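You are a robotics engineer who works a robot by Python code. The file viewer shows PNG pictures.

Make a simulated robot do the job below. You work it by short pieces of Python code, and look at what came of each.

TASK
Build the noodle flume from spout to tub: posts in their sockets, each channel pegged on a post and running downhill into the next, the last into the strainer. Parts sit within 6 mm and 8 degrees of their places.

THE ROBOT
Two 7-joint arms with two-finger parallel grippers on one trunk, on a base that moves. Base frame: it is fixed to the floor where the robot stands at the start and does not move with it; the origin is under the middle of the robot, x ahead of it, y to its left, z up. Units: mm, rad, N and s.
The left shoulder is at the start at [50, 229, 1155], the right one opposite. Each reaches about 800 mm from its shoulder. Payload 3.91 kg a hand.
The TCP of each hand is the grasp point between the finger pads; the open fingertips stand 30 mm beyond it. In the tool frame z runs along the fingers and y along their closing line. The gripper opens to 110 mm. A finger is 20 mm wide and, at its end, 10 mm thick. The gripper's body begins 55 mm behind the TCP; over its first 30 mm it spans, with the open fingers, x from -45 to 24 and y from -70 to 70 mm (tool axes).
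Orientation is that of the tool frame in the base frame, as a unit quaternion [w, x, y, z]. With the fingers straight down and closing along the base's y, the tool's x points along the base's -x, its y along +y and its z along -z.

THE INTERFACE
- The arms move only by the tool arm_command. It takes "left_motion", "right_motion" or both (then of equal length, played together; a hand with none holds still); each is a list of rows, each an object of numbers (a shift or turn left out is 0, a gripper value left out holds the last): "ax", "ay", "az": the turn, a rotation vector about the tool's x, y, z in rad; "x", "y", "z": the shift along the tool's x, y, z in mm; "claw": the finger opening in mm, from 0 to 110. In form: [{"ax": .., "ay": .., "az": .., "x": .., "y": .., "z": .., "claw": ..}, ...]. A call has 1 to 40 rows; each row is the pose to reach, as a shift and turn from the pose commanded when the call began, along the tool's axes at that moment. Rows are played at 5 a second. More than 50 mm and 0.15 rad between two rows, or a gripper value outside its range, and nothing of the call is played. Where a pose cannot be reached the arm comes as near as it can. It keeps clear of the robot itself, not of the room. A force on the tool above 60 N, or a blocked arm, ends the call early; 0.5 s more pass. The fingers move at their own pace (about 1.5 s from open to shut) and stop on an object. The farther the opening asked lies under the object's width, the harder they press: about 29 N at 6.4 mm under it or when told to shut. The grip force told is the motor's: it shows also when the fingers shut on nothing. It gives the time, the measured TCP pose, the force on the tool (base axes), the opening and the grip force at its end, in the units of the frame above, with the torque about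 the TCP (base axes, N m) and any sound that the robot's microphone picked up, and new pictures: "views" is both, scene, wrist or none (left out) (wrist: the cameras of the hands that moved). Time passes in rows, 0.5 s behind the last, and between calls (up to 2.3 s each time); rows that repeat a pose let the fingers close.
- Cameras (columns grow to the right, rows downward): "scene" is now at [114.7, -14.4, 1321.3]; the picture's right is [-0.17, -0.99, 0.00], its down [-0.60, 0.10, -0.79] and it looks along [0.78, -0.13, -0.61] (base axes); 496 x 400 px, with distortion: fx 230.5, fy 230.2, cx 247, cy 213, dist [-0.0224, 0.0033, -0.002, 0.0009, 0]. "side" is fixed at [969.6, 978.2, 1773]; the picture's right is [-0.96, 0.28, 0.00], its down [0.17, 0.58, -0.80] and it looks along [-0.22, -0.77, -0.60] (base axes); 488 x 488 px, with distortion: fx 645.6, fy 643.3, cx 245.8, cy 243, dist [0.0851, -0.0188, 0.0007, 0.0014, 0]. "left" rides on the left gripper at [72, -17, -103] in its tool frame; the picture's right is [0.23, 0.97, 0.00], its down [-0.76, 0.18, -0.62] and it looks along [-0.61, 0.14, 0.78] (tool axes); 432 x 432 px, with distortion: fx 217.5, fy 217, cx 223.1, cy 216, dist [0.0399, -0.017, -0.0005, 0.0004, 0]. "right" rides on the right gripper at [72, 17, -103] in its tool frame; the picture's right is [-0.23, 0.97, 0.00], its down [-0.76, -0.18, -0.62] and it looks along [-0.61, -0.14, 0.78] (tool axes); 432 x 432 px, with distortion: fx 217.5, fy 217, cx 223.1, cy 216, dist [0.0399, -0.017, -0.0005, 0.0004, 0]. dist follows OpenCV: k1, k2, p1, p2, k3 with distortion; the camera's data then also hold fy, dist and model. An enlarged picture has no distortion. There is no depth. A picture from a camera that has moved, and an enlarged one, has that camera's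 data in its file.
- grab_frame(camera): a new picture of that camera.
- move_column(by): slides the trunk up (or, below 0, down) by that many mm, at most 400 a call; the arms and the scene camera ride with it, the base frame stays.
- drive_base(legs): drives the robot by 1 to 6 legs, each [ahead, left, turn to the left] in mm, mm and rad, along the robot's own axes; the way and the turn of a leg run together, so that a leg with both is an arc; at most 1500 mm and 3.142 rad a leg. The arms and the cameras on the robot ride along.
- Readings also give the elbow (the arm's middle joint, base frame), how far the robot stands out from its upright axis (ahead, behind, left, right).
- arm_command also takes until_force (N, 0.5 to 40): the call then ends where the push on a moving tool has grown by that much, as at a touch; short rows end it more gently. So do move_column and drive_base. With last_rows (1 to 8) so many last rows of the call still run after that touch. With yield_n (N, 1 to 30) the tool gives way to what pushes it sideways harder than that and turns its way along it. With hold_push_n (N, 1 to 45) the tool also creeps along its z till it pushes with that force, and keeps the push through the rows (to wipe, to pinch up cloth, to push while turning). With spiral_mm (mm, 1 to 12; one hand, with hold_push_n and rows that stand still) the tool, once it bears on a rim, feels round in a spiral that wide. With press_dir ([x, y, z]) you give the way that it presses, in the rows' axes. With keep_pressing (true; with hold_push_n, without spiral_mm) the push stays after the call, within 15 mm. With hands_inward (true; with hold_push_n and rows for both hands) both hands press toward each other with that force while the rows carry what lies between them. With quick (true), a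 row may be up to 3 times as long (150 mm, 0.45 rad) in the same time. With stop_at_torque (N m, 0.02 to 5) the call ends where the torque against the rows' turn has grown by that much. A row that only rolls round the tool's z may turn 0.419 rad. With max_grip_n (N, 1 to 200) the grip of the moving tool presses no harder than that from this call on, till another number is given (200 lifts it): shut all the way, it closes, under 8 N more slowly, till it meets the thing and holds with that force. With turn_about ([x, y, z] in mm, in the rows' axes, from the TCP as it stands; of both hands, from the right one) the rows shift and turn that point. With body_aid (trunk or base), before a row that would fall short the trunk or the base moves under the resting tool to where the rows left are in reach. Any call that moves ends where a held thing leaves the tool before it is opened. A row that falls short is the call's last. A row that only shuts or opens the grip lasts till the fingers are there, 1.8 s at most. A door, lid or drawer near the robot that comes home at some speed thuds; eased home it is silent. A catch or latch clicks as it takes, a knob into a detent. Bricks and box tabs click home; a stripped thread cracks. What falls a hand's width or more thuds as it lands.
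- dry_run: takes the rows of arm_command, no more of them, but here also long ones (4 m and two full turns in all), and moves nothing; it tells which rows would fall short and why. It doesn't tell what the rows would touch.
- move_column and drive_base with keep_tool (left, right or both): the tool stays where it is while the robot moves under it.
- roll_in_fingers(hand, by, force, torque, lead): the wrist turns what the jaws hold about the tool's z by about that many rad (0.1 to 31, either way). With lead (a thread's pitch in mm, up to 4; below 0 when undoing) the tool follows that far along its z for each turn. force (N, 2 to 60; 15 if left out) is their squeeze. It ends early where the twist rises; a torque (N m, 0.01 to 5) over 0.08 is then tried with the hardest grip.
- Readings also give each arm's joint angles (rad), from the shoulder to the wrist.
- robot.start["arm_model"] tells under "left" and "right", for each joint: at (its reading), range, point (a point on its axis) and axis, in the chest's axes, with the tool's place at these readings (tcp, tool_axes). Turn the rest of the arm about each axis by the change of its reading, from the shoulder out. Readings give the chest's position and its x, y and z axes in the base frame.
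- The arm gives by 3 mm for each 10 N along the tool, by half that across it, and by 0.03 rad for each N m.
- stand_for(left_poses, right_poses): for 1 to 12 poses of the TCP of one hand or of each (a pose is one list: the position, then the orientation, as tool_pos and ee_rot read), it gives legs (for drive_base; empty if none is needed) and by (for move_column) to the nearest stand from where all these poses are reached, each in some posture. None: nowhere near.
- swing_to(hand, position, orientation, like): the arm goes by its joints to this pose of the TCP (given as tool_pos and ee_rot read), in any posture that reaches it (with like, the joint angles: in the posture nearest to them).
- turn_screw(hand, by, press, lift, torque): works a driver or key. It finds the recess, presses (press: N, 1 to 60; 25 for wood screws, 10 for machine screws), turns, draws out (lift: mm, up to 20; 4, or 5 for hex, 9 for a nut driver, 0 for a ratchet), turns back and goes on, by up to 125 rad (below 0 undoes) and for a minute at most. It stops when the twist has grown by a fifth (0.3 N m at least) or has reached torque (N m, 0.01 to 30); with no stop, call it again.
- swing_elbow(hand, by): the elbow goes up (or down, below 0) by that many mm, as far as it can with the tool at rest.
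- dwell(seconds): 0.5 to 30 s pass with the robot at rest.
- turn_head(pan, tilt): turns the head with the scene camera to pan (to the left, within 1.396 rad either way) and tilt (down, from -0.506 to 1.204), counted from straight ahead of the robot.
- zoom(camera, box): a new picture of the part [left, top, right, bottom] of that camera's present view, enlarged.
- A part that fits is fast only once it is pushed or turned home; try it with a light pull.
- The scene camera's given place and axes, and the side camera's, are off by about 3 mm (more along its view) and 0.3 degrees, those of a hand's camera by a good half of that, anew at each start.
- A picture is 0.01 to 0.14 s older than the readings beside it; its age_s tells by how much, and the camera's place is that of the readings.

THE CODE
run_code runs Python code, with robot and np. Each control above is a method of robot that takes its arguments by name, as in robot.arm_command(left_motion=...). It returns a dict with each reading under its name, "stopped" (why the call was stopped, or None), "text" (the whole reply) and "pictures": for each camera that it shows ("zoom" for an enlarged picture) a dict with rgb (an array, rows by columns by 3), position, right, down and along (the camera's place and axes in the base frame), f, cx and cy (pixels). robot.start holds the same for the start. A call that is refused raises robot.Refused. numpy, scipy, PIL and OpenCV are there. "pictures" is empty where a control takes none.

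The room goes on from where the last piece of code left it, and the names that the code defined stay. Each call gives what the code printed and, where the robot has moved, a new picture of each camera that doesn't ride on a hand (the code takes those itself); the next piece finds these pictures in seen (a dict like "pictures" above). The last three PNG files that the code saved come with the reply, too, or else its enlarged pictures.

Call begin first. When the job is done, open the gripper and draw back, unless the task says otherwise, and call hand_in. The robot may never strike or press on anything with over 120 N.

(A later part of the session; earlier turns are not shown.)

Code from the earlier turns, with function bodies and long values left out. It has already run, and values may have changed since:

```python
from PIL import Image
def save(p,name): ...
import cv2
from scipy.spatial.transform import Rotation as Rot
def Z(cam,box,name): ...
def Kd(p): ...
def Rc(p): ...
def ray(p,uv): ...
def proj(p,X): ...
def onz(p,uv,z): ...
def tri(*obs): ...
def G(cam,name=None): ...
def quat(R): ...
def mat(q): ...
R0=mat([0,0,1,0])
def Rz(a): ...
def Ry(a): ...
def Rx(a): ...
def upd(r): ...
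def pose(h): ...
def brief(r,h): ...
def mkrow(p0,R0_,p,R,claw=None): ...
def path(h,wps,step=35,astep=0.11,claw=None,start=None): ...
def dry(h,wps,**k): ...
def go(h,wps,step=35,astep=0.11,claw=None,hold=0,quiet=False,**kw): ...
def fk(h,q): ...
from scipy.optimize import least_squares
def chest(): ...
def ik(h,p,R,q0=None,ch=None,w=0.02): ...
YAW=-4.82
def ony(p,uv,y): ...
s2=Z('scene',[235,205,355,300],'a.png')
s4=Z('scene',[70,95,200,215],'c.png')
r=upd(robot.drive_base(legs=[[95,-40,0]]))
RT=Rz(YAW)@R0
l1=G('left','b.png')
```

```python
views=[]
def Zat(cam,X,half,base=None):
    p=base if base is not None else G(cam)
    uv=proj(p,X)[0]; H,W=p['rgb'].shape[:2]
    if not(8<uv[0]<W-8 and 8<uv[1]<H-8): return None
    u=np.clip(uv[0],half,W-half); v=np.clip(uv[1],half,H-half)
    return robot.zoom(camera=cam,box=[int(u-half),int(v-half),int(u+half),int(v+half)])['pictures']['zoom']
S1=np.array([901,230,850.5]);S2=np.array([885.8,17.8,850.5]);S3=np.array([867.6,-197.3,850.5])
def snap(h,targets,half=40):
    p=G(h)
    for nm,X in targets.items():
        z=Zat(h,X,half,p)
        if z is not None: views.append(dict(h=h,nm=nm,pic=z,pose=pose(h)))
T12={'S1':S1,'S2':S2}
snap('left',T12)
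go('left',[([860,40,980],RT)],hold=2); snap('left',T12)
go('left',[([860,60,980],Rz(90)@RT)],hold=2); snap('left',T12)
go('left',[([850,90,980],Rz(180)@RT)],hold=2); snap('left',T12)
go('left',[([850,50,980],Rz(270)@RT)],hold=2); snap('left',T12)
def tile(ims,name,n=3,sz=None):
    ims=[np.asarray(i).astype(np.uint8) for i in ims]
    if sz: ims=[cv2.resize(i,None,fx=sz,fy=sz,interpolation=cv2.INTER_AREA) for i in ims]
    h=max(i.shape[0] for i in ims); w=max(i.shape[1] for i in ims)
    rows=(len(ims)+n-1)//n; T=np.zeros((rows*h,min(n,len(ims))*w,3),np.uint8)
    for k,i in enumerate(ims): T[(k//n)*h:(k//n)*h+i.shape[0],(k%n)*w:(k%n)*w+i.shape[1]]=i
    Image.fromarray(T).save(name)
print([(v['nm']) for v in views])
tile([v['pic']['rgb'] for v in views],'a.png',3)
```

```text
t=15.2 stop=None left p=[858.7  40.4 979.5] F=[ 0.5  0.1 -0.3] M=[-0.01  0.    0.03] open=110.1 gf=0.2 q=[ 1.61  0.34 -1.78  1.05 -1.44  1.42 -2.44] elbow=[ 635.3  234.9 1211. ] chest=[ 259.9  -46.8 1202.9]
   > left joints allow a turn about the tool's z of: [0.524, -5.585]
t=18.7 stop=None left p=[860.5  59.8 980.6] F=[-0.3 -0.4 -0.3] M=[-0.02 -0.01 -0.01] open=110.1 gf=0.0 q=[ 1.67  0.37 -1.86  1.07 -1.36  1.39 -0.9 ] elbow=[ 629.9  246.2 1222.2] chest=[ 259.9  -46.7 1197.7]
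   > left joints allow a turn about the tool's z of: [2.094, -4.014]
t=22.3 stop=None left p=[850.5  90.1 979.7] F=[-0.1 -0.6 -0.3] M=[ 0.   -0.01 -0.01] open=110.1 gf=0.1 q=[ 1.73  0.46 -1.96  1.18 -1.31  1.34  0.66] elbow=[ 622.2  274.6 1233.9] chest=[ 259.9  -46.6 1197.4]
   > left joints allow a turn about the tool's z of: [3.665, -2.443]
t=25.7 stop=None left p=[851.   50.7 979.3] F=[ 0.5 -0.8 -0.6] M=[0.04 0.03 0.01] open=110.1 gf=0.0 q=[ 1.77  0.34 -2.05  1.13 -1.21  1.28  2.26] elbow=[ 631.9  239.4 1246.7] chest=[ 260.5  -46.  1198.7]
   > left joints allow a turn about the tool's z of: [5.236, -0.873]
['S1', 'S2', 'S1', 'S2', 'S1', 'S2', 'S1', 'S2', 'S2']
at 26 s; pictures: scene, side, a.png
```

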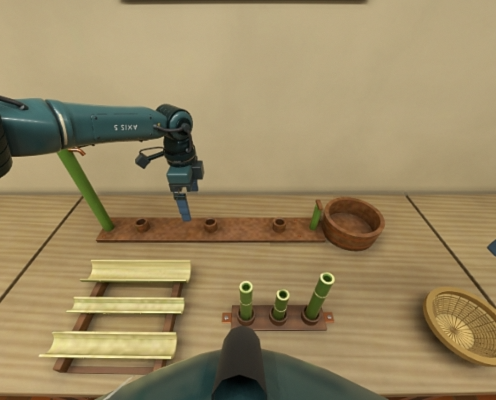

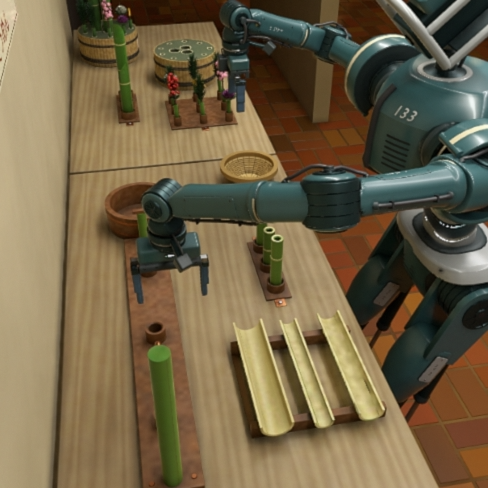

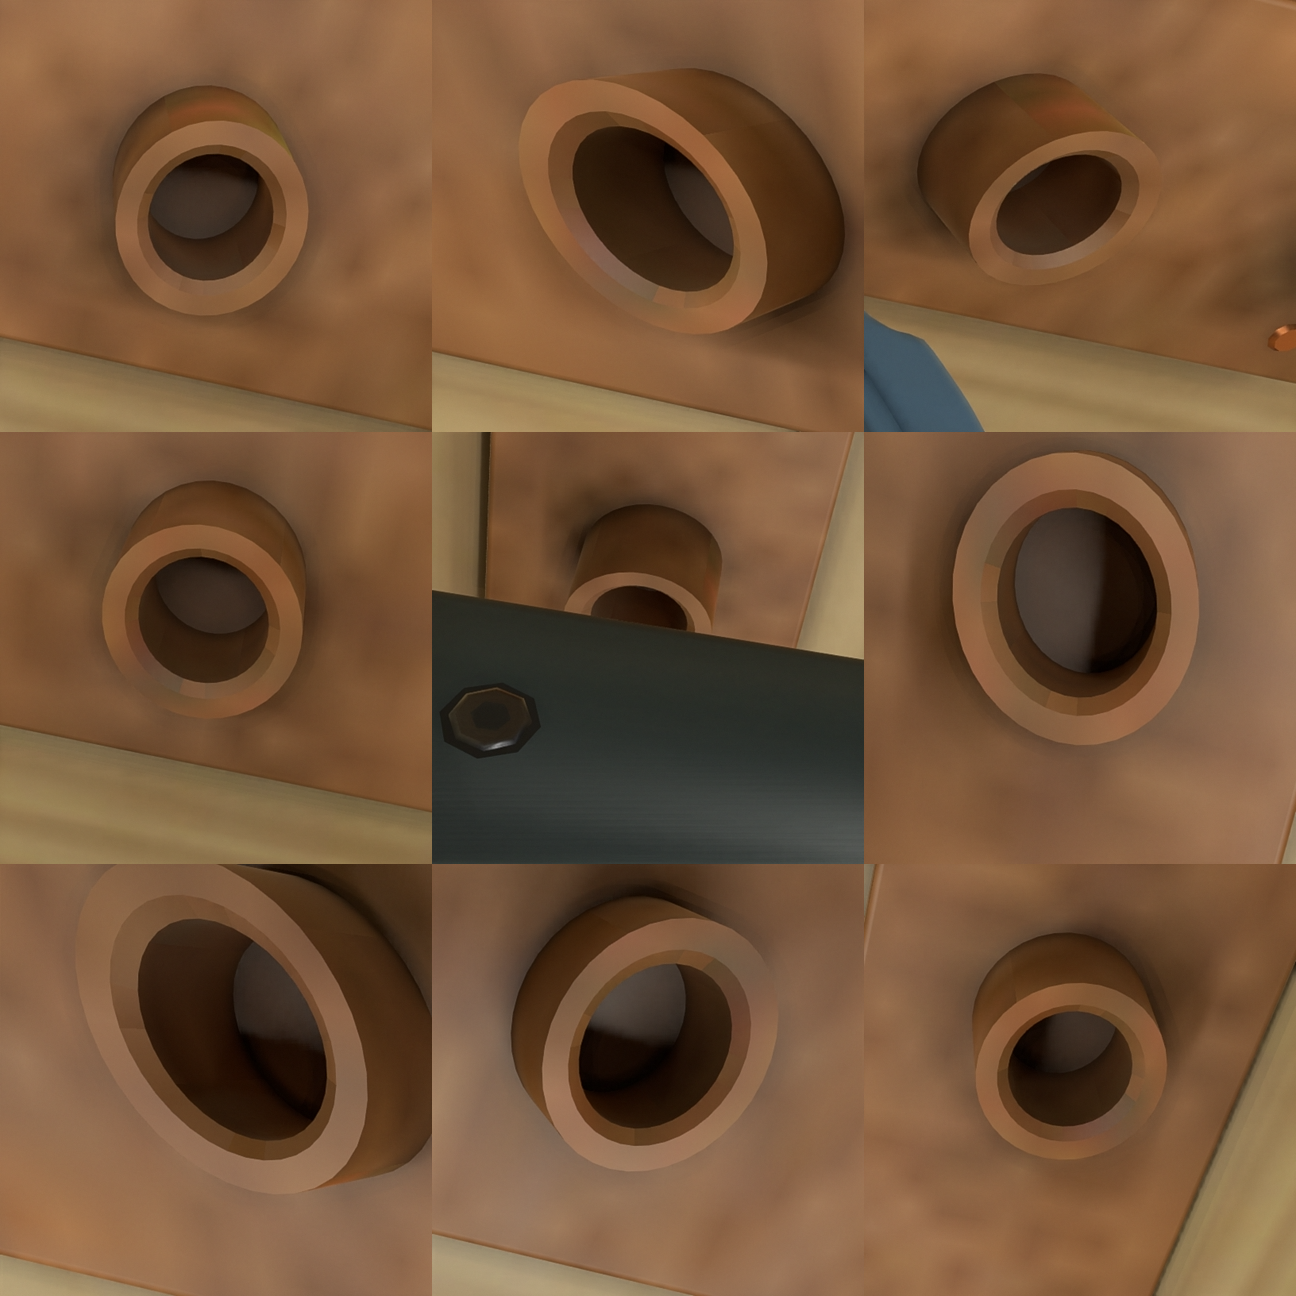

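```python
from scipy.ndimage import map_coordinates, gaussian_filter
def rays(p,uv):
    K,d=Kd(p); n=cv2.undistortPoints(np.array(uv,float).reshape(-1,1,2),K,d)[:,0,:]
    return np.c_[n,np.ones(len(n))]
def circ_edges(p,C,r0,r1,sign=1,n=72,chan=None,iters=2):
    im=np.asarray(p['rgb']).astype(float); g=im.sum(2) if chan is None else im@np.array(chan,float)
    g=gaussian_filter(g,0.8); C=np.array(C,float)
    for it in range(iters):
        rs=np.linspace(r0,r1,120); out=[];P=[]
        for a in np.linspace(0,2*np.pi,n,endpoint=False):
            X=C+np.outer(rs,[np.cos(a),np.sin(a),0]); uv=proj(p,X)
            if uv.min()<2 or uv[:,0].max()>g.shape[1]-3 or uv[:,1].max()>g.shape[0]-3: continue
            v=map_coordinates(g,[uv[:,1],uv[:,0]],order=1); d=np.gradient(v)*sign
            k=np.argmax(d[2:-2])+2; out.append(uv[k]); P.append(X[k])
        out=np.array(out);P=np.array(P)
        s=least_squares(lambda x:np.hypot(P[:,0]-x[0],P[:,1]-x[1])-x[2],[C[0],C[1],(r0+r1)/2],loss='cauchy',f_scale=0.15)
        C=np.array([s.x[0],s.x[1],C[2]]); ok=np.abs(s.fun)<0.35
    return out[ok],C,s.x[2],ok.mean()
init=[(211,217),(221,208),(195,205),(204,188),None,(213,170),(232,165),(224,181),(206,205)]
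for v,uv in zip(views,init):
    if uv is None: v['e']=None; continue
    v['e'],C,rr,fr=circ_edges(v['pic'],onz(v['pic'],uv,846),11.5,15.3); print(v['nm'],C,rr,fr)
CAL={'left':np.zeros(6),'right':np.zeros(6),'scene':np.zeros(6),'side':np.zeros(6)}
def corr(p,c):
    q=dict(p); R=Rc(p)
    q['position']=np.array(p['position'],float)+R.T@c[:3]
    Rn=(R.T@Rot.from_rotvec(c[3:]/1000).as_matrix()).T
    q['right'],q['down'],q['along']=Rn; return q
def cres(p,e,C,r):
    D=rays(p,e)@Rc(p); o=np.array(p['position']); X=o+D*((C[2]-o[2])/D[:,2])[:,None]
    return np.hypot(X[:,0]-C[0],X[:,1]-C[1])-r
def f(x):
    res=[x[:3]/2*0.3,x[3:6]/3*0.3]
    for v in views:
        if v['e'] is None: continue
        C=np.r_[x[6:8] if v['nm']=='S1' else x[8:10],x[10]]
        res.append(cres(corr(v['pic'],x[:6]),v['e'],C,x[11])/np.sqrt(len(v['e'])/2))
    return np.concatenate(res)
s=least_squares(f,np.r_[np.zeros(6),S1[:2],S2[:2],846,13.5]); print(s.x,np.sqrt(2*s.cost))
for v in views:
    if v['e'] is None: continue
    p=corr(v['pic'],s.x[:6]); _,C,rr,fr=circ_edges(p,np.r_[s.x[6:8] if v['nm']=='S1' else s.x[8:10],s.x[10]],11.5,15.3); print(v['nm'],C,rr,fr)
```

```text
S1 [902.99 228.63 846.  ] 13.452049582487218 0.9444444444444444
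S2 [885.34  15.44 846.  ] 13.50560122893097 0.9722222222222222
S1 [900.31 226.07 846.  ] 13.409765835573568 0.9861111111111112
S2 [882.8   13.55 846.  ] 13.471690396629132 0.8888888888888888
S2 [887.33  12.7  846.  ] 13.373381647423585 1.0
S1 [907.18 228.79 846.  ] 13.422146345814635 0.9583333333333334
S2 [890.05  17.27 846.  ] 13.356333656817984 0.8333333333333334
S2 [883.68  18.06 846.  ] 13.352085865308633 0.9305555555555556
[  1.27   1.69   1.55   1.45  -4.92   7.78 906.2  230.07 886.13  14.16 841.44  13.64] 1.8843374866323612
S1 [906.34 230.34 841.44] 13.676039852818073 1.0
S2 [886.38  13.87 841.44] 13.722828025921359 0.9722222222222222
S1 [905.95 230.36 841.44] 13.654619057355047 1.0
S2 [886.06  14.12 841.44] 13.702731488739088 1.0
S2 [886.06  14.72 841.44] 13.621155737278315 1.0
S1 [906.31 229.5  841.44] 13.652616084682123 0.9861111111111112
S2 [886.91  14.26 841.44] 13.61290250836987 0.8611111111111112
S2 [885.27  14.02 841.44] 13.58729068346107 0.9305555555555556
at 26 s; pictures: none, as the robot has not moved
```

```python
CAL['left']=s.x[:6].copy(); S1=np.r_[s.x[6:8],846]; S2=np.r_[s.x[8:10],846]
go('left',[([760,0,1100],Rz(180)@RT)])
go('left',[([590,-215,1070],Rz(90)@RT)],hold=2)
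sp=Z('scene',[45,130,105,178],'a.png')
l2=G('left','b.png')
P3=np.array([586,-221.5,980.]);P2=np.array([592,-147,918.]);P1=np.array([598,-72.5,949.])
zz=[corr(Zat('left',X,40,l2),CAL['left']) for X in (P3,P2,P1)]
tile([z['rgb'] for z in zz],'c.png')
```

```text
t=29.2 stop=None left p=[ 759.5   -0.2 1100.6] F=[-0.9  0.   0.6] M=[-0.02  0.02 -0.02] open=110.1 gf=0.1 q=[ 1.96  0.41 -1.83  1.5  -1.22  1.5   1.03] elbow=[ 608.7  259.5 1301.5] chest=[ 259.7  -46.5 1198. ]
   > left joints allow a turn about the tool's z of: [4.014, -2.269]
t=32.7 stop=None left p=[ 589.7 -214.4 1069.8] F=[ 0.8 -0.5  0.4] M=[ 0.04  0.01 -0.02] open=110.1 gf=0.1 q=[ 1.85 -0.16 -1.63  1.49 -1.28  1.49  0.06] elbow=[ 614.3   82.  1277.2] chest=[ 260.3  -45.9 1197. ]
   > left joints allow a turn about the tool's z of: [2.967, -3.142]
at 33 s; pictures: scene, side, a.png, b.png, c.png
```

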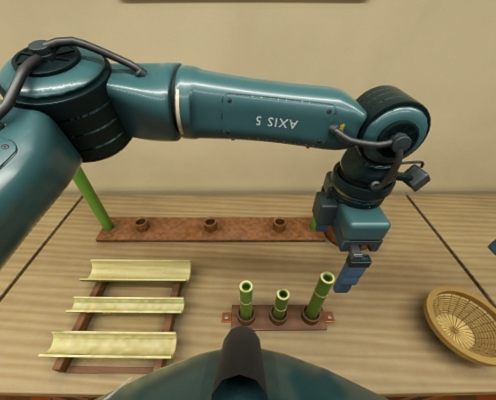

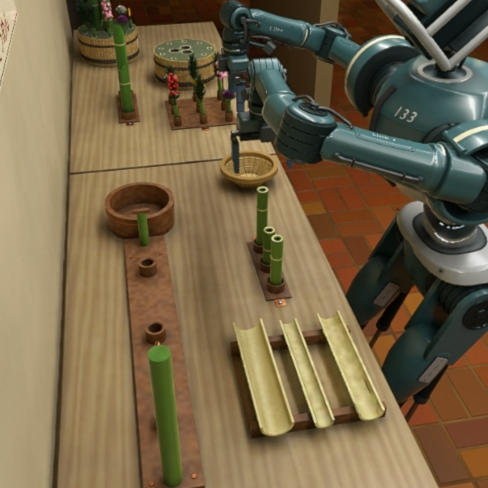

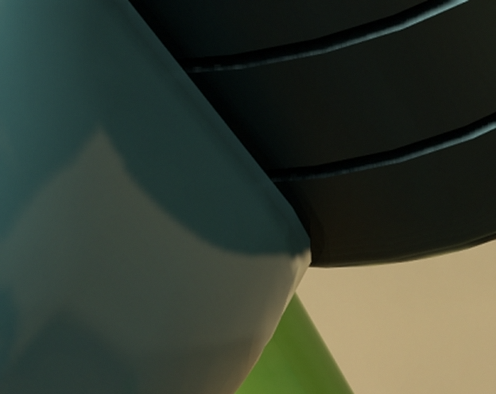

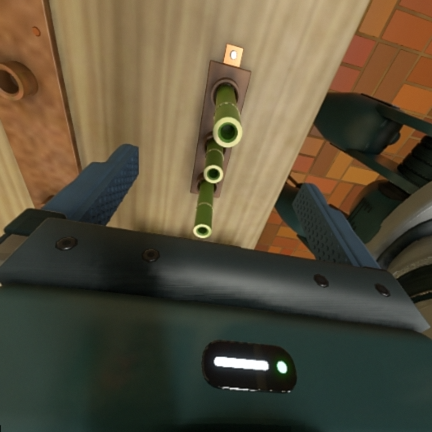

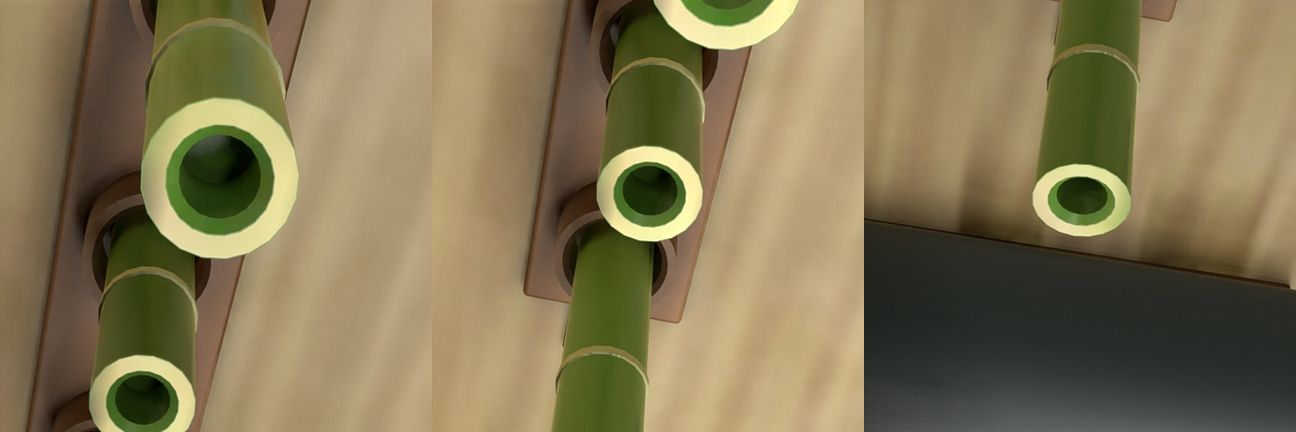

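```python
def fit_circle(obs,C,r):
    f=lambda x:np.concatenate([cres(p,e,x[:3],x[3]) for p,e in obs])
    s=least_squares(f,np.r_[C,r],loss='soft_l1',f_scale=0.3); return s.x,np.sqrt(np.mean(s.fun**2))
pobs={}
for nm,z,uv,X in zip(('P3','P2','P1'),zz,[(220,177),(218,193),(218,199)],(P3,P2,P1)):
    e,C,rr,fr=circ_edges(z,onz(z,uv,X[2]),7,10.8); print(nm,C,rr,fr); pobs[nm]=[(z,e)]
go('left',[([590,-150,1070],Rz(180)@RT)],hold=2)
l3=G('left','b.png')
zz2=[corr(Zat('left',X,40,l3),CAL['left']) for X in (P3,P2,P1)]
tile([z['rgb'] for z in zz2],'c.png')
def onplane(p,uv,P0,n):
    o,v=ray(p,uv); return o+v*np.dot(np.array(P0)-o,n)/np.dot(v,n)
U=Rz(YAW)@np.array([0,-1.,0]); N=Rz(YAW)@np.array([1.,0,0])
for uv in [(165,91),(158,80),(120,72),(90,46)]: print('spout',onplane(s4,uv,[903,230,850],N))
```

```text
P3 [ 585.25 -225.68  980.  ] 8.723071872095744 1.0
P2 [ 591.9  -151.82  918.  ] 8.701717816971476 1.0
P1 [598.6  -78.14 949.  ] 8.64636956543577 1.0
t=36.1 stop=None left p=[ 590.  -151.2 1071.2] F=[ 0.4 -0.2 -0.5] M=[0.02 0.01 0.  ] open=110.1 gf=0.0 q=[ 2.01  0.03 -1.78  1.74 -1.16  1.32  1.62] elbow=[ 610.   142.3 1324.8] chest=[ 260.2  -46.2 1198.5]
   > left joints allow a turn about the tool's z of: [4.712, -1.92]
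spout [ 909.08  302.08 1078.63]
spout [ 909.24  304.05 1087.37]
spout [ 911.55  331.42 1093.6 ]
spout [ 912.75  345.63 1113.3 ]
at 36 s; pictures: scene, side, b.png, c.png
```

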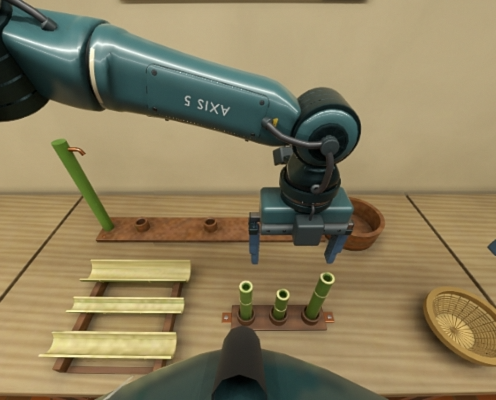

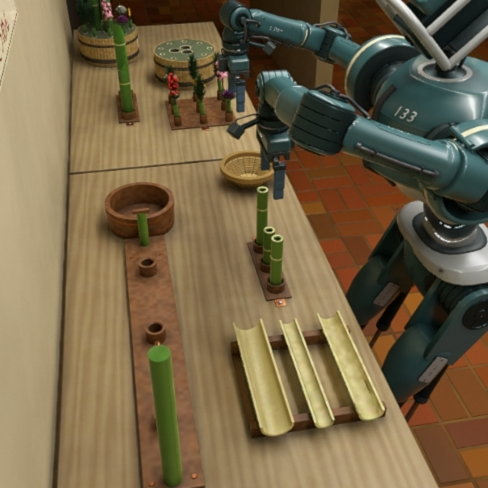

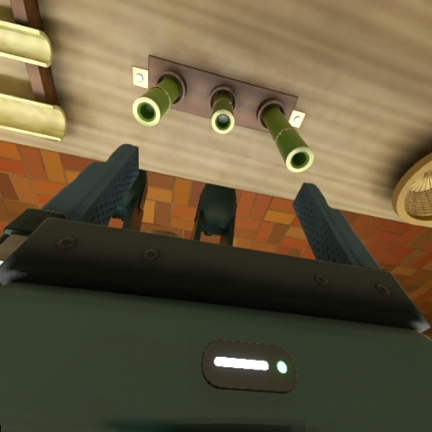

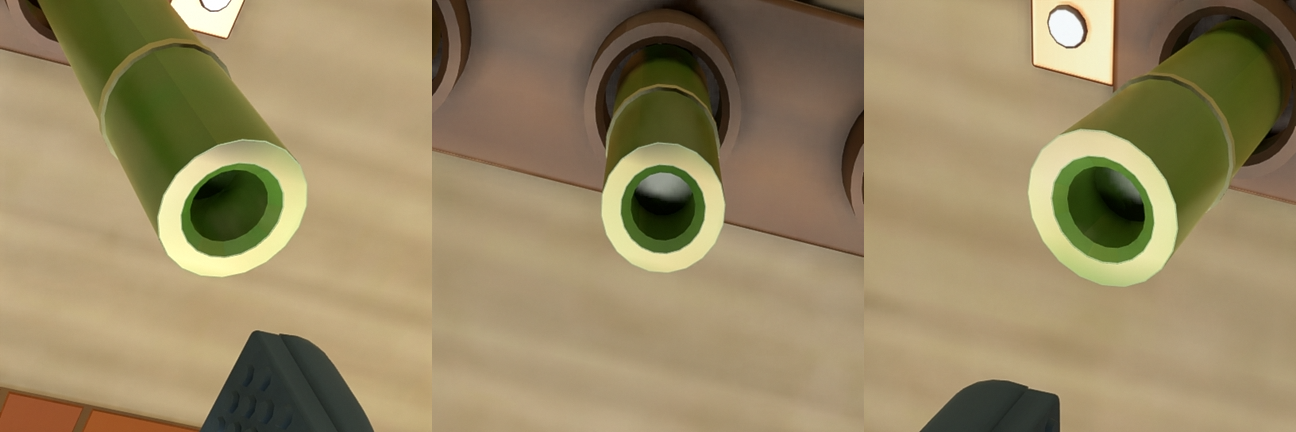

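```python
PT={}
for nm,z,uv,X in zip(('P3','P2','P1'),zz2,[(232,208),(231,209),(242,208)],(P3,P2,P1)):
    e,C,rr,fr=circ_edges(z,onz(z,uv,X[2]),7,10.8); pobs[nm].append((z,e))
    x,rms=fit_circle(pobs[nm],C,8.7); print(nm,C,x,rms); PT[nm]=x[:3]
RP=Rz(90)@RT
go('left',[(PT['P3']+[0,0,60],RP)],claw=55,hold=2)
l4=G('left','b.png')
z=corr(Zat('left',PT['P3'],40,l4),CAL['left']); save(z,'c.png')
e,C,rr,fr=circ_edges(z,PT['P3'],7,10.8); print(C,rr,fr); pobs['P3'].append((z,e)); print(fit_circle(pobs['P3'],C,8.7))
```

```text
P3 [ 585.09 -224.45  980.  ] [ 584.88 -225.14  978.69    8.73] 0.23735474862241812
P2 [ 591.73 -150.97  918.  ] [ 591.65 -151.12  916.86    8.7 ] 0.18644269163254734
P1 [598.41 -77.38 949.  ] [598.37 -77.22 948.13   8.66] 0.18828276357660662
t=39.6 stop=None left p=[ 584.3 -226.1 1037.6] F=[-0.2 -0.1  0.5] M=[-0.02  0.    0.  ] open=55.4 gf=0.0 q=[ 1.8  -0.2  -1.68  1.48 -1.33  1.44  0.07] elbow=[ 614.6   71.1 1266.5] chest=[ 260.2  -46.1 1198.5]
   > left joints allow a turn about the tool's z of: [2.967, -3.142]
[ 586.57 -224.33  978.69] 8.791961064094917 1.0
(array([ 585.33, -225.04,  979.29,    8.74]), np.float64(0.6262474493769467))
at 40 s; pictures: scene, side, b.png, c.png
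```

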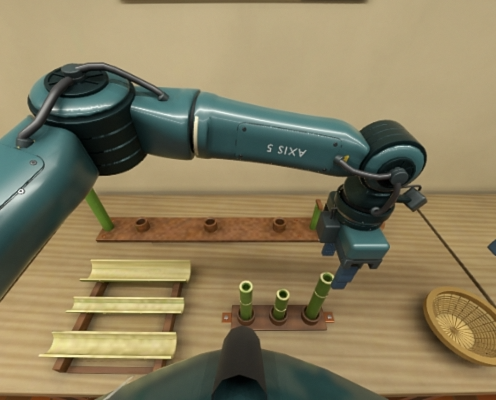

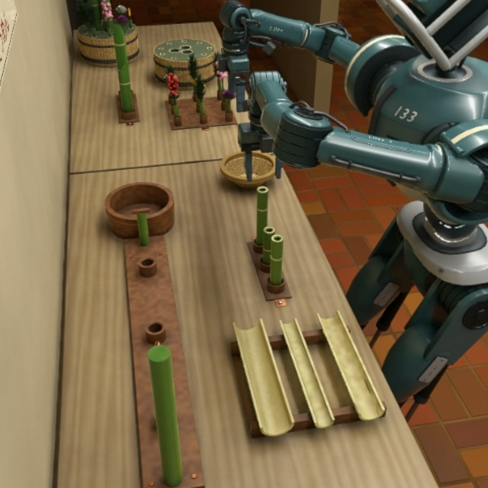

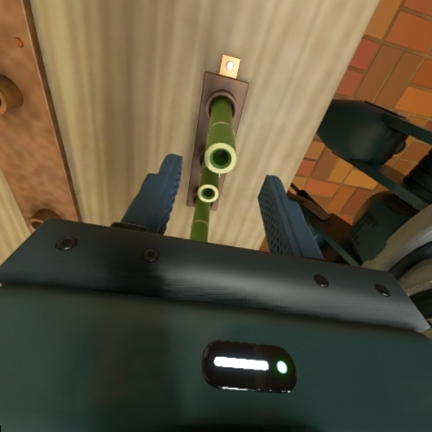

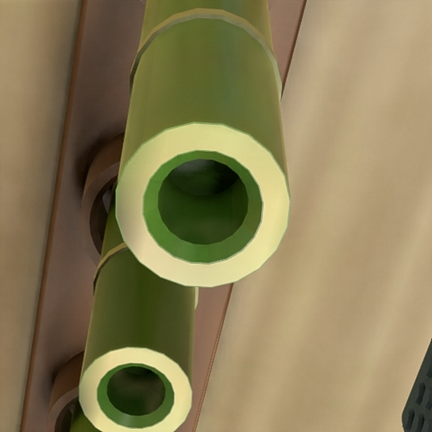

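```python
def grip(h,c,n=1,**kw):
    r=upd(robot.arm_command(**{h+'_motion':[dict(claw=c)]*n},**kw)); brief(r,h); return r
Pt=np.array([585.3,-224.9,978.8])
go('left',[(Pt+[0,0,-20],RP)],step=20,hold=1)
print(Rot.from_matrix(pose('left')[1]@RP.T).as_rotvec()*1000)
grip('left',0)
l5=G('left','a.png')
pg=pose('left')
r=upd(robot.arm_command(left_motion=[dict(z=-k) for k in (5,15,30,50,70,70)])); brief(r,'left')
l6=G('left','b.png')
```

```text
t=41.0 stop=None left p=[ 585.6 -224.3  959.8] F=[-0.1 -0.1  0.4] M=[ 0.02  0.   -0.04] open=55.4 gf=0.0 q=[ 1.67 -0.22 -1.82  1.48 -1.45  1.31  0.1 ] elbow=[ 619.3   67.5 1223.1] chest=[ 260.2  -46.1 1198.5]
   > left joints allow a turn about the tool's z of: [2.967, -2.967]
[-2.94 -2.71  3.49]
t=41.8 stop=None left p=[ 585.9 -224.4  959.6] F=[-0.5  0.5 -0.2] M=[0.01 0.02 0.02] open=25.3 gf=29.4 q=[ 1.67 -0.22 -1.82  1.48 -1.45  1.31  0.1 ] elbow=[ 619.3   67.5 1223.1] chest=[ 260.2  -46.2 1198.5]
   > left joints allow a turn about the tool's z of: [2.967, -2.967]
t=43.2 stop=None left p=[ 583.  -224.  1029.4] F=[-0.3  0.2 -0.2] M=[0.03 0.04 0.01] open=25.2 gf=28.5 q=[ 1.78 -0.19 -1.7   1.49 -1.35  1.42  0.09] elbow=[ 613.3   75.6 1254. ] chest=[ 260.2  -46.2 1198.5]
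   > left joints allow a turn about the tool's z of: [2.967, -3.142]
at 43 s; pictures: scene, side, a.png, b.png
```

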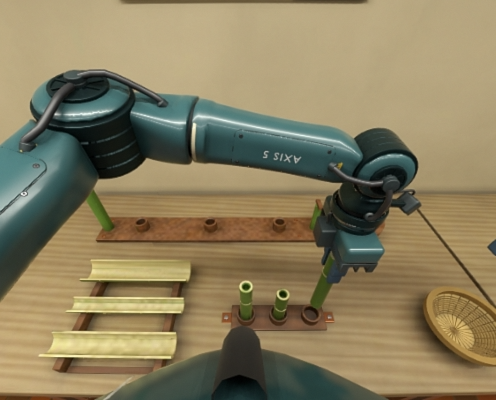

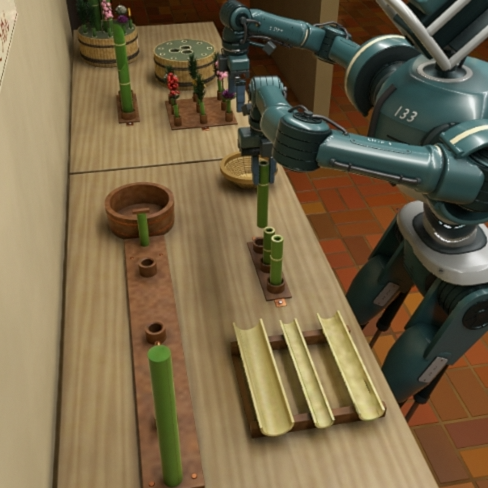

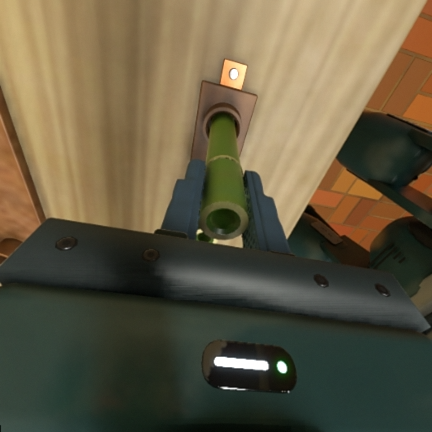

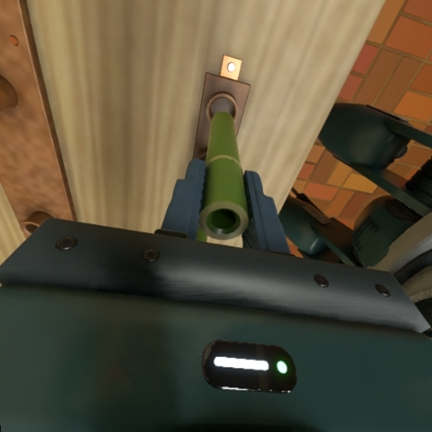

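```python
go('left',[([720,-200,1045],RP),([870,100,1045],RP),([S1[0],S1[1],1012],RP)],step=30,hold=2)
l7=G('left','a.png')
za=corr(Zat('left',S1,36,l7),CAL['left'])
zb=robot.zoom(camera='scene',box=[115,180,175,240])['pictures']['zoom']
zc=robot.zoom(camera='side',box=[120,340,200,460])['pictures']['zoom']
tile([za['rgb'],zb['rgb'],zc['rgb']],'b.png')
```

```text
t=48.2 stop=None left p=[ 906.1  230.9 1010.3] F=[ 0.4 -0.4  0. ] M=[ 0.02  0.01 -0.01] open=25.2 gf=28.5 q=[ 1.66  0.56 -1.78  0.79 -1.4   1.51 -1.35] elbow=[ 611.6  297.9 1214.5] chest=[ 259.2  -46.4 1194.3]
   > left joints allow a turn about the tool's z of: [1.571, -4.363]
at 48 s; pictures: scene, side, a.png, b.png
```

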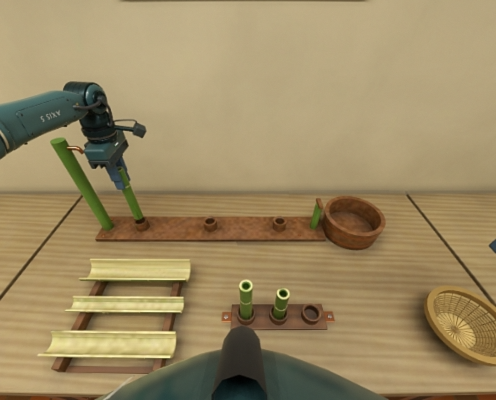

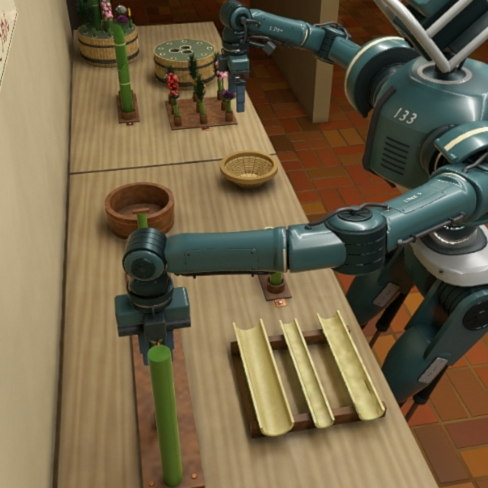

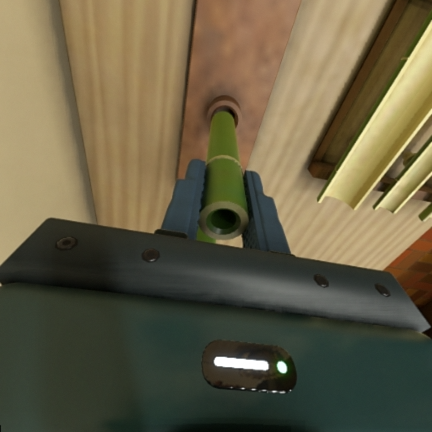

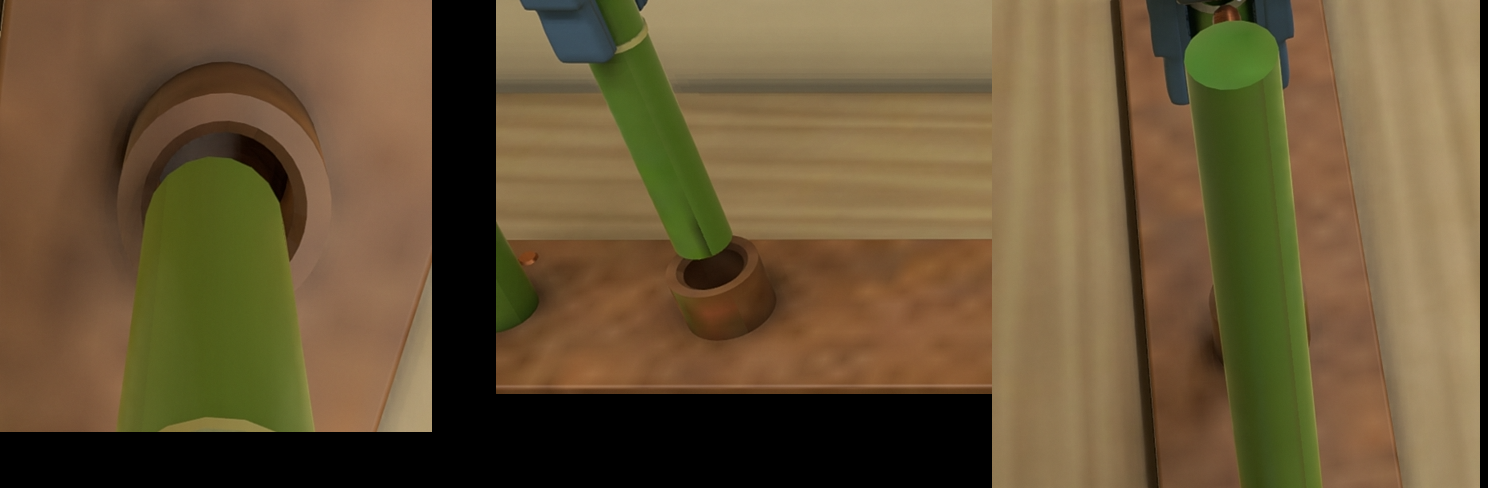

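```python
def circ(C,r,R=np.eye(3),n=60):
    a=np.linspace(0,2*np.pi,n); return np.array(C)+ (R@np.array([r*np.cos(a),r*np.sin(a),0*a])).T
def over(p,curves,col=(255,0,0)):
    im=np.ascontiguousarray(np.asarray(p['rgb']).astype(np.uint8)).copy()
    for c in curves:
        uv=proj(p,c)
        for u in uv:
            if abs(u).max()<5000: cv2.circle(im,(int(round(u[0])),int(round(u[1]))),1,col,-1)
    return im
def fitpts(p,pts,z,r):
    P=np.array([onz(p,uv,z) for uv in pts]); s=least_squares(lambda x:np.hypot(P[:,0]-x[0],P[:,1]-x[1])-r,P.mean(0)[:2]+ (np.array(p['along'])[:2]*0)); return s.x,s.fun
def fitc(p,pts,z,r,c0):
    P=np.array([onz(p,uv,z) for uv in pts]); s=least_squares(lambda x:np.hypot(P[:,0]-x[0],P[:,1]-x[1])-r,np.array(c0[:2],float)); return s.x,np.round(s.fun,2)
print('sock',fitc(za,[(224,93),(331,205),(118,205),(160,116),(300,125)],846,21,S1))
for zb_ in (856,859,862): print('post',zb_,fitc(za,[(215,157),(147,205),(283,200),(170,170),(255,168)],zb_,13,S1))
print('sock scene',fitc(zb,[(667-496,277),(700-496,297),(745-496,282),(758-496,255),(735-496,236)],846,21,S1))
for zb_ in (856,859,862): print('post scene',zb_,fitc(zb,[(675-496,252),(695-496,259),(722-496,251),(732-496,238)],zb_,13,S1))
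p,R=pose('left')
tile([over(za,[circ(S1,21),circ(p+R[:,2]*150,13,R)]),over(zb,[circ(S1,21),circ(p+R[:,2]*150,13,R)])],'a.png')
print(p+R[:,2]*150, R[:,2]*1000)
```

```text
sock (array([903.8 , 230.97]), array([ 0.05, -0.41, -0.4 , -0.01,  0.02]))
post 856 (array([905.55, 231.27]), array([-0.46,  0.37,  0.58,  0.23, -0.08]))
post 859 (array([905.62, 230.63]), array([-0.41,  0.28,  0.49,  0.23, -0.07]))
post 862 (array([905.69, 229.99]), array([-0.36,  0.2 ,  0.4 ,  0.24, -0.07]))
sock scene (array([905.28, 235.11]), array([-0.19, -0.44,  0.49, -0.63, -0.03]))
post scene 856 (array([912.79, 238.39]), array([ 0.4 , -0.39,  0.31,  0.07]))
post scene 859 (array([909.62, 236.65]), array([ 0.34, -0.37,  0.31,  0.02]))
post scene 862 (array([906.45, 234.9 ]), array([ 0.28, -0.35,  0.32, -0.03]))
[906.32 231.1  860.3 ] [    1.47     1.36 -1000.  ]
at 48 s; pictures: a.png
```

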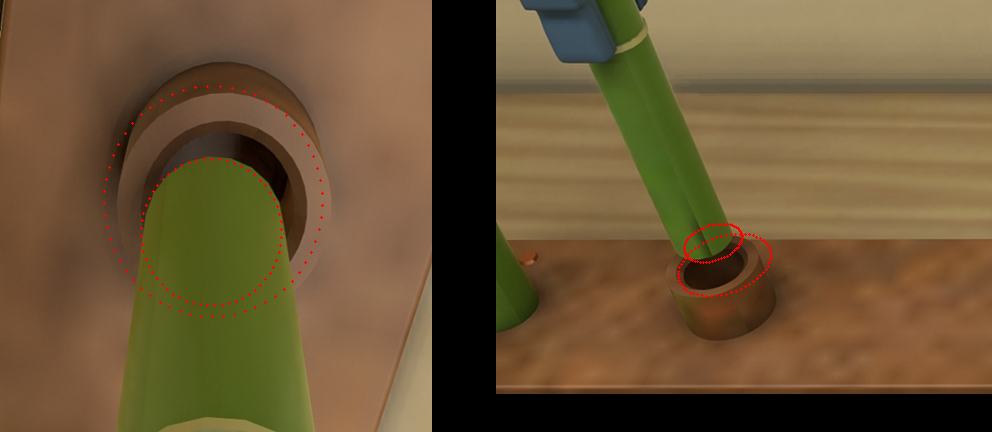

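```python
def rel(h,ds,hold=0,step=35,quiet=False,**kw):
    p,R=pose(h); wps=[(p+np.array(d,float),R) for d in ds]
    return go(h,wps,step=step,hold=hold,quiet=quiet,**kw)
rel('left',[[-1.7,0.5,-5]],hold=1)
rel('left',[[0,0,-55]],step=3,until_force=6)
l8=G('left','a.png')
zb=robot.zoom(camera='scene',box=[115,180,175,240])['pictures']['zoom']; save(zb,'b.png')
```

```text
t=48.7 stop=None left p=[ 905.3  231.7 1006. ] F=[-0.8  0.  -0.8] M=[ 0.   -0.05  0.  ] open=25.2 gf=28.8 q=[ 1.66  0.56 -1.78  0.8  -1.4   1.5  -1.35] elbow=[ 610.9  303.8 1212. ] chest=[ 259.3  -46.2 1194.3]
   > left joints allow a turn about the tool's z of: [1.571, -4.363]
t=52.5 stop=stopped in row 17 (left hand): the force on the tool changed by as much as was asked; the commanded pose now lies on the row's line, as far along as the tool got left p=[904.7 231.  968. ] F=[-0.6  0.5  1. ] M=[ 0.01 -0.02  0.  ] open=25.2 gf=28.7 q=[ 1.59  0.56 -1.78  0.79 -1.42  1.43 -1.35] elbow=[ 615.1  300.  1193.9] chest=[ 259.1  -46.3 1194.2]
   > left joints allow a turn about the tool's z of: [1.571, -4.363]
   > stopped in row 17 (left hand): the force on the tool changed by as much as was asked; the commanded pose now lies on the row's line, as far along as the tool got
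at 52 s; pictures: scene, side, a.png, b.png
```

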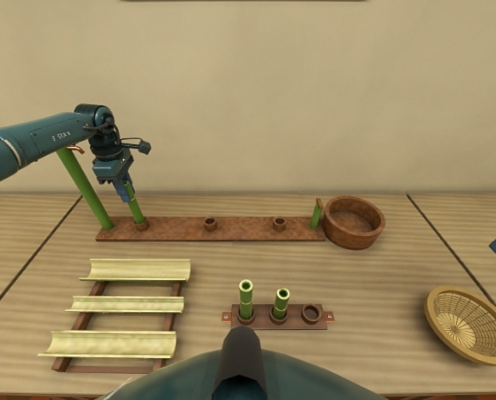

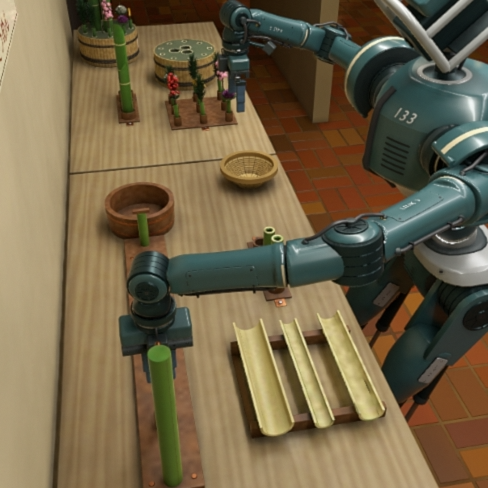

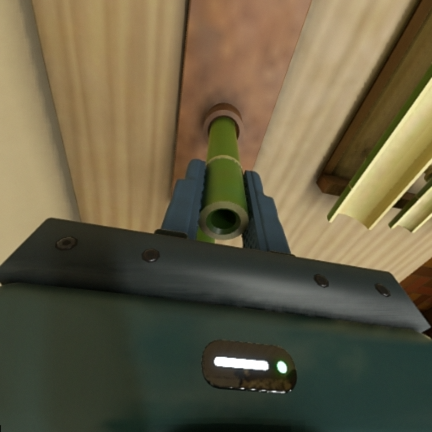

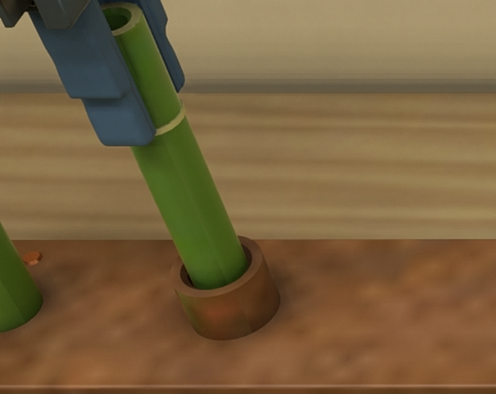

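```python
r=upd(robot.arm_command(left_motion=[dict(z=0)]*8,hold_push_n=10)); brief(r,'left')
r=upd(robot.dwell(seconds=0.6)); brief(r,'left')
```

```text
t=54.4 stop=None left p=[904.7 231.2 967.8] F=[-0.6  1.9 10.2] M=[ 0.05  0.13 -0.01] open=25.2 gf=28.9 q=[ 1.58  0.55 -1.78  0.78 -1.42  1.43 -1.35] elbow=[ 615.5  300.4 1194.9] chest=[ 259.   -47.2 1194.6]
   > left joints allow a turn about the tool's z of: [1.571, -4.363]
t=55.0 stop=None left p=[904.6 231.  967.8] F=[-0.1  0.5  9.8] M=[ 0.04  0.14 -0.02] open=25.2 gf=29.4 q=[ 1.58  0.55 -1.78  0.78 -1.42  1.43 -1.35] elbow=[ 615.5  300.4 1194.9] chest=[ 259.   -47.2 1194.6]
at 55 s; pictures: scene, side
```

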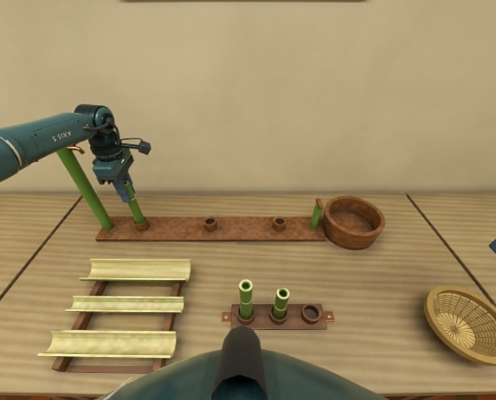

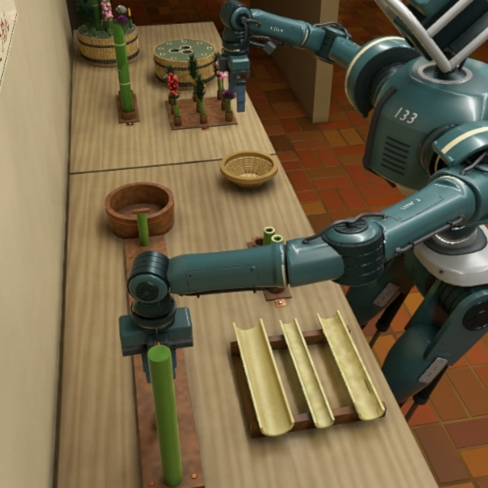

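```python
r=upd(robot.arm_command(left_motion=[dict(z=-2.8)])); brief(r,'left')
grip('left',60)
rel('left',[[0,0,25],[-3,-35,70]],step=20,hold=1)
l9=G('left','a.png')
T1=np.array([904.7,231,987.])
z=corr(Zat('left',T1,40,l9),CAL['left'])
e,C,rr,fr=circ_edges(z,T1,7,10.8); print(C,rr,fr)
go('left',[([800,80,1060],RP),(PT['P1']+[0,0,70],RP)],claw=55,hold=2)
l10=G('left','b.png')
z=corr(Zat('left',PT['P1'],40,l10),CAL['left'])
e,C,rr,fr=circ_edges(z,PT['P1'],7,10.8); print(C,rr,fr,PT['P1'])
```

```text
t=55.6 stop=None left p=[904.8 231.4 967.9] F=[0.2 0.2 5.1] M=[-0.04  0.03 -0.04] open=25.2 gf=28.7 q=[ 1.58  0.56 -1.78  0.78 -1.41  1.44 -1.35] elbow=[ 613.6  300.4 1195.4] chest=[ 260.3  -46.3 1195.2]
   > left joints allow a turn about the tool's z of: [1.571, -4.363]
t=56.8 stop=None left p=[904.8 231.3 968. ] F=[-0.6 -0.5 -0.5] M=[-0.03 -0.01  0.  ] open=60.5 gf=0.1 q=[ 1.59  0.56 -1.78  0.79 -1.42  1.44 -1.35] elbow=[ 617.7  300.7 1196.9] chest=[ 260.7  -46.1 1195.3]
   > left joints allow a turn about the tool's z of: [1.571, -4.363]
t=58.4 stop=None left p=[ 901.   197.2 1035. ] F=[ 0.1 -0.2 -0.9] M=[ 0.01  0.03 -0.03] open=60.5 gf=0.1 q=[ 1.7   0.52 -1.76  0.84 -1.41  1.55 -1.26] elbow=[ 615.7  290.5 1226.2] chest=[ 260.8  -45.9 1195.3]
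   > left joints allow a turn about the tool's z of: [1.745, -4.189]
[905.35 230.46 987.  ] 8.814169986469697 1.0
t=61.7 stop=None left p=[ 599.7  -78.2 1018.7] F=[ 0.6  0.2 -0.1] M=[ 0.   -0.04 -0.02] open=55.0 gf=0.0 q=[ 1.79  0.27 -1.73  1.96 -1.42  1.4   0.09] elbow=[ 632.4  216.9 1255.5] chest=[ 260.   -47.4 1194.7]
   > left joints allow a turn about the tool's z of: [2.967, -2.967]
[597.58 -75.16 948.13] 8.700708799468975 1.0 [598.37 -77.22 948.13]
at 62 s; pictures: scene, side, a.png, b.png
```

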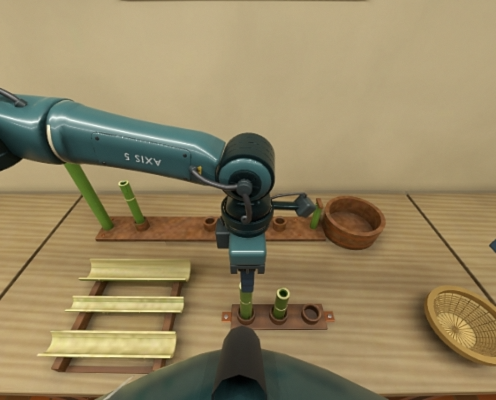

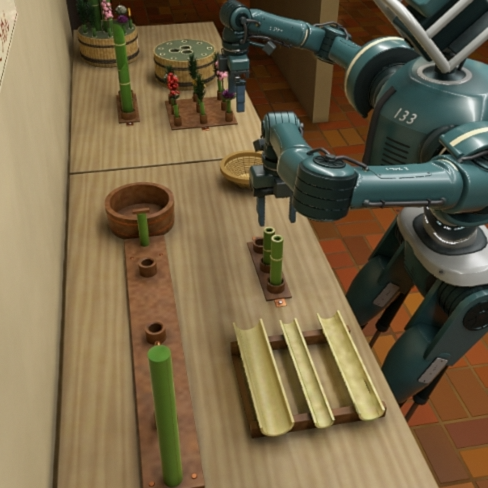

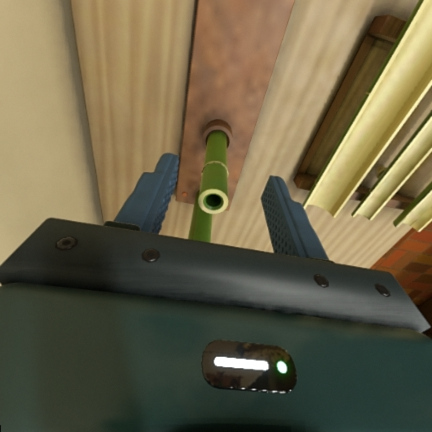

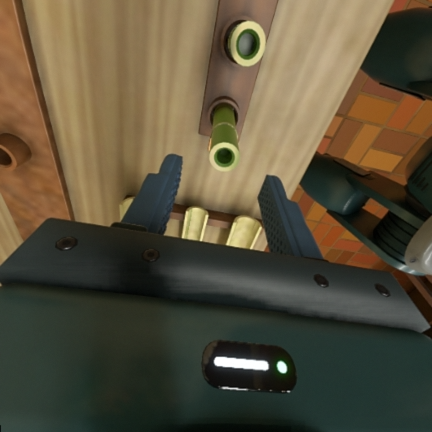

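```python
go('left',[(C+[0,0,-20],RP)],step=20,hold=1)
grip('left',0); pg=pose('left')
r=upd(robot.arm_command(left_motion=[dict(z=-k) for k in (5,15,30,50,70,70)])); brief(r,'left')
go('left',[([760,-40,1005],RP),([S2[0],S2[1],1000],RP),([S2[0],S2[1],978],RP)],step=25,hold=2)
l7=G('left')
za=corr(Zat('left',S2,36,l7),CAL['left'])
zb=Zat('scene',S2+[0,0,15],25)
zc=Zat('side',S2+[0,0,15],30)
p,R=pose('left'); L=pg[0][2]-809.6
tile([over(za,[circ(S2,21),circ(p+R[:,2]*L,13,R)]),zb['rgb'],zc['rgb']],'b.png'); print(p+R[:,2]*L)
```

```text
t=63.1 stop=None left p=[596.3 -75.5 928.1] F=[ 0.8 -1.4 -0.3] M=[ 0.01 -0.01 -0.03] open=55.0 gf=0.1 q=[ 1.66  0.24 -1.89  1.95 -1.6   1.26  0.13] elbow=[ 638.5  205.6 1210.2] chest=[ 260.9  -47.2 1187.1]
   > left joints allow a turn about the tool's z of: [3.142, -2.793]
t=64.1 stop=None left p=[596.5 -75.4 928.2] F=[ 0.5 -0.1  0.6] M=[ 0.01 -0.01  0.  ] open=25.4 gf=29.1 q=[ 1.66  0.24 -1.89  1.95 -1.6   1.27  0.13] elbow=[ 640.9  209.3 1205.5] chest=[ 261.   -47.3 1187.1]
   > left joints allow a turn about the tool's z of: [2.967, -2.793]
t=65.5 stop=None left p=[597.9 -76.1 999.4] F=[ 0.3  0.2 -0.7] M=[ 0.04  0.03 -0.02] open=25.4 gf=29.1 q=[ 1.77  0.28 -1.76  1.98 -1.44  1.37  0.1 ] elbow=[ 631.5  215.6 1247.1] chest=[ 261.   -47.2 1187.1]
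   > left joints allow a turn about the tool's z of: [2.967, -2.967]
t=68.8 stop=None left p=[884.   14.7 977.1] F=[ 0.2 -0.2 -0.6] M=[ 0.05 -0.02  0.  ] open=25.4 gf=29.4 q=[ 1.6   0.17 -1.76  0.77 -1.42  1.46 -0.98] elbow=[ 640.3  184.4 1194.2] chest=[ 261.   -47.5 1189.9]
   > left joints allow a turn about the tool's z of: [1.92, -4.014]
[883.83  14.54 858.5 ]
at 69 s; pictures: scene, side, b.png
```

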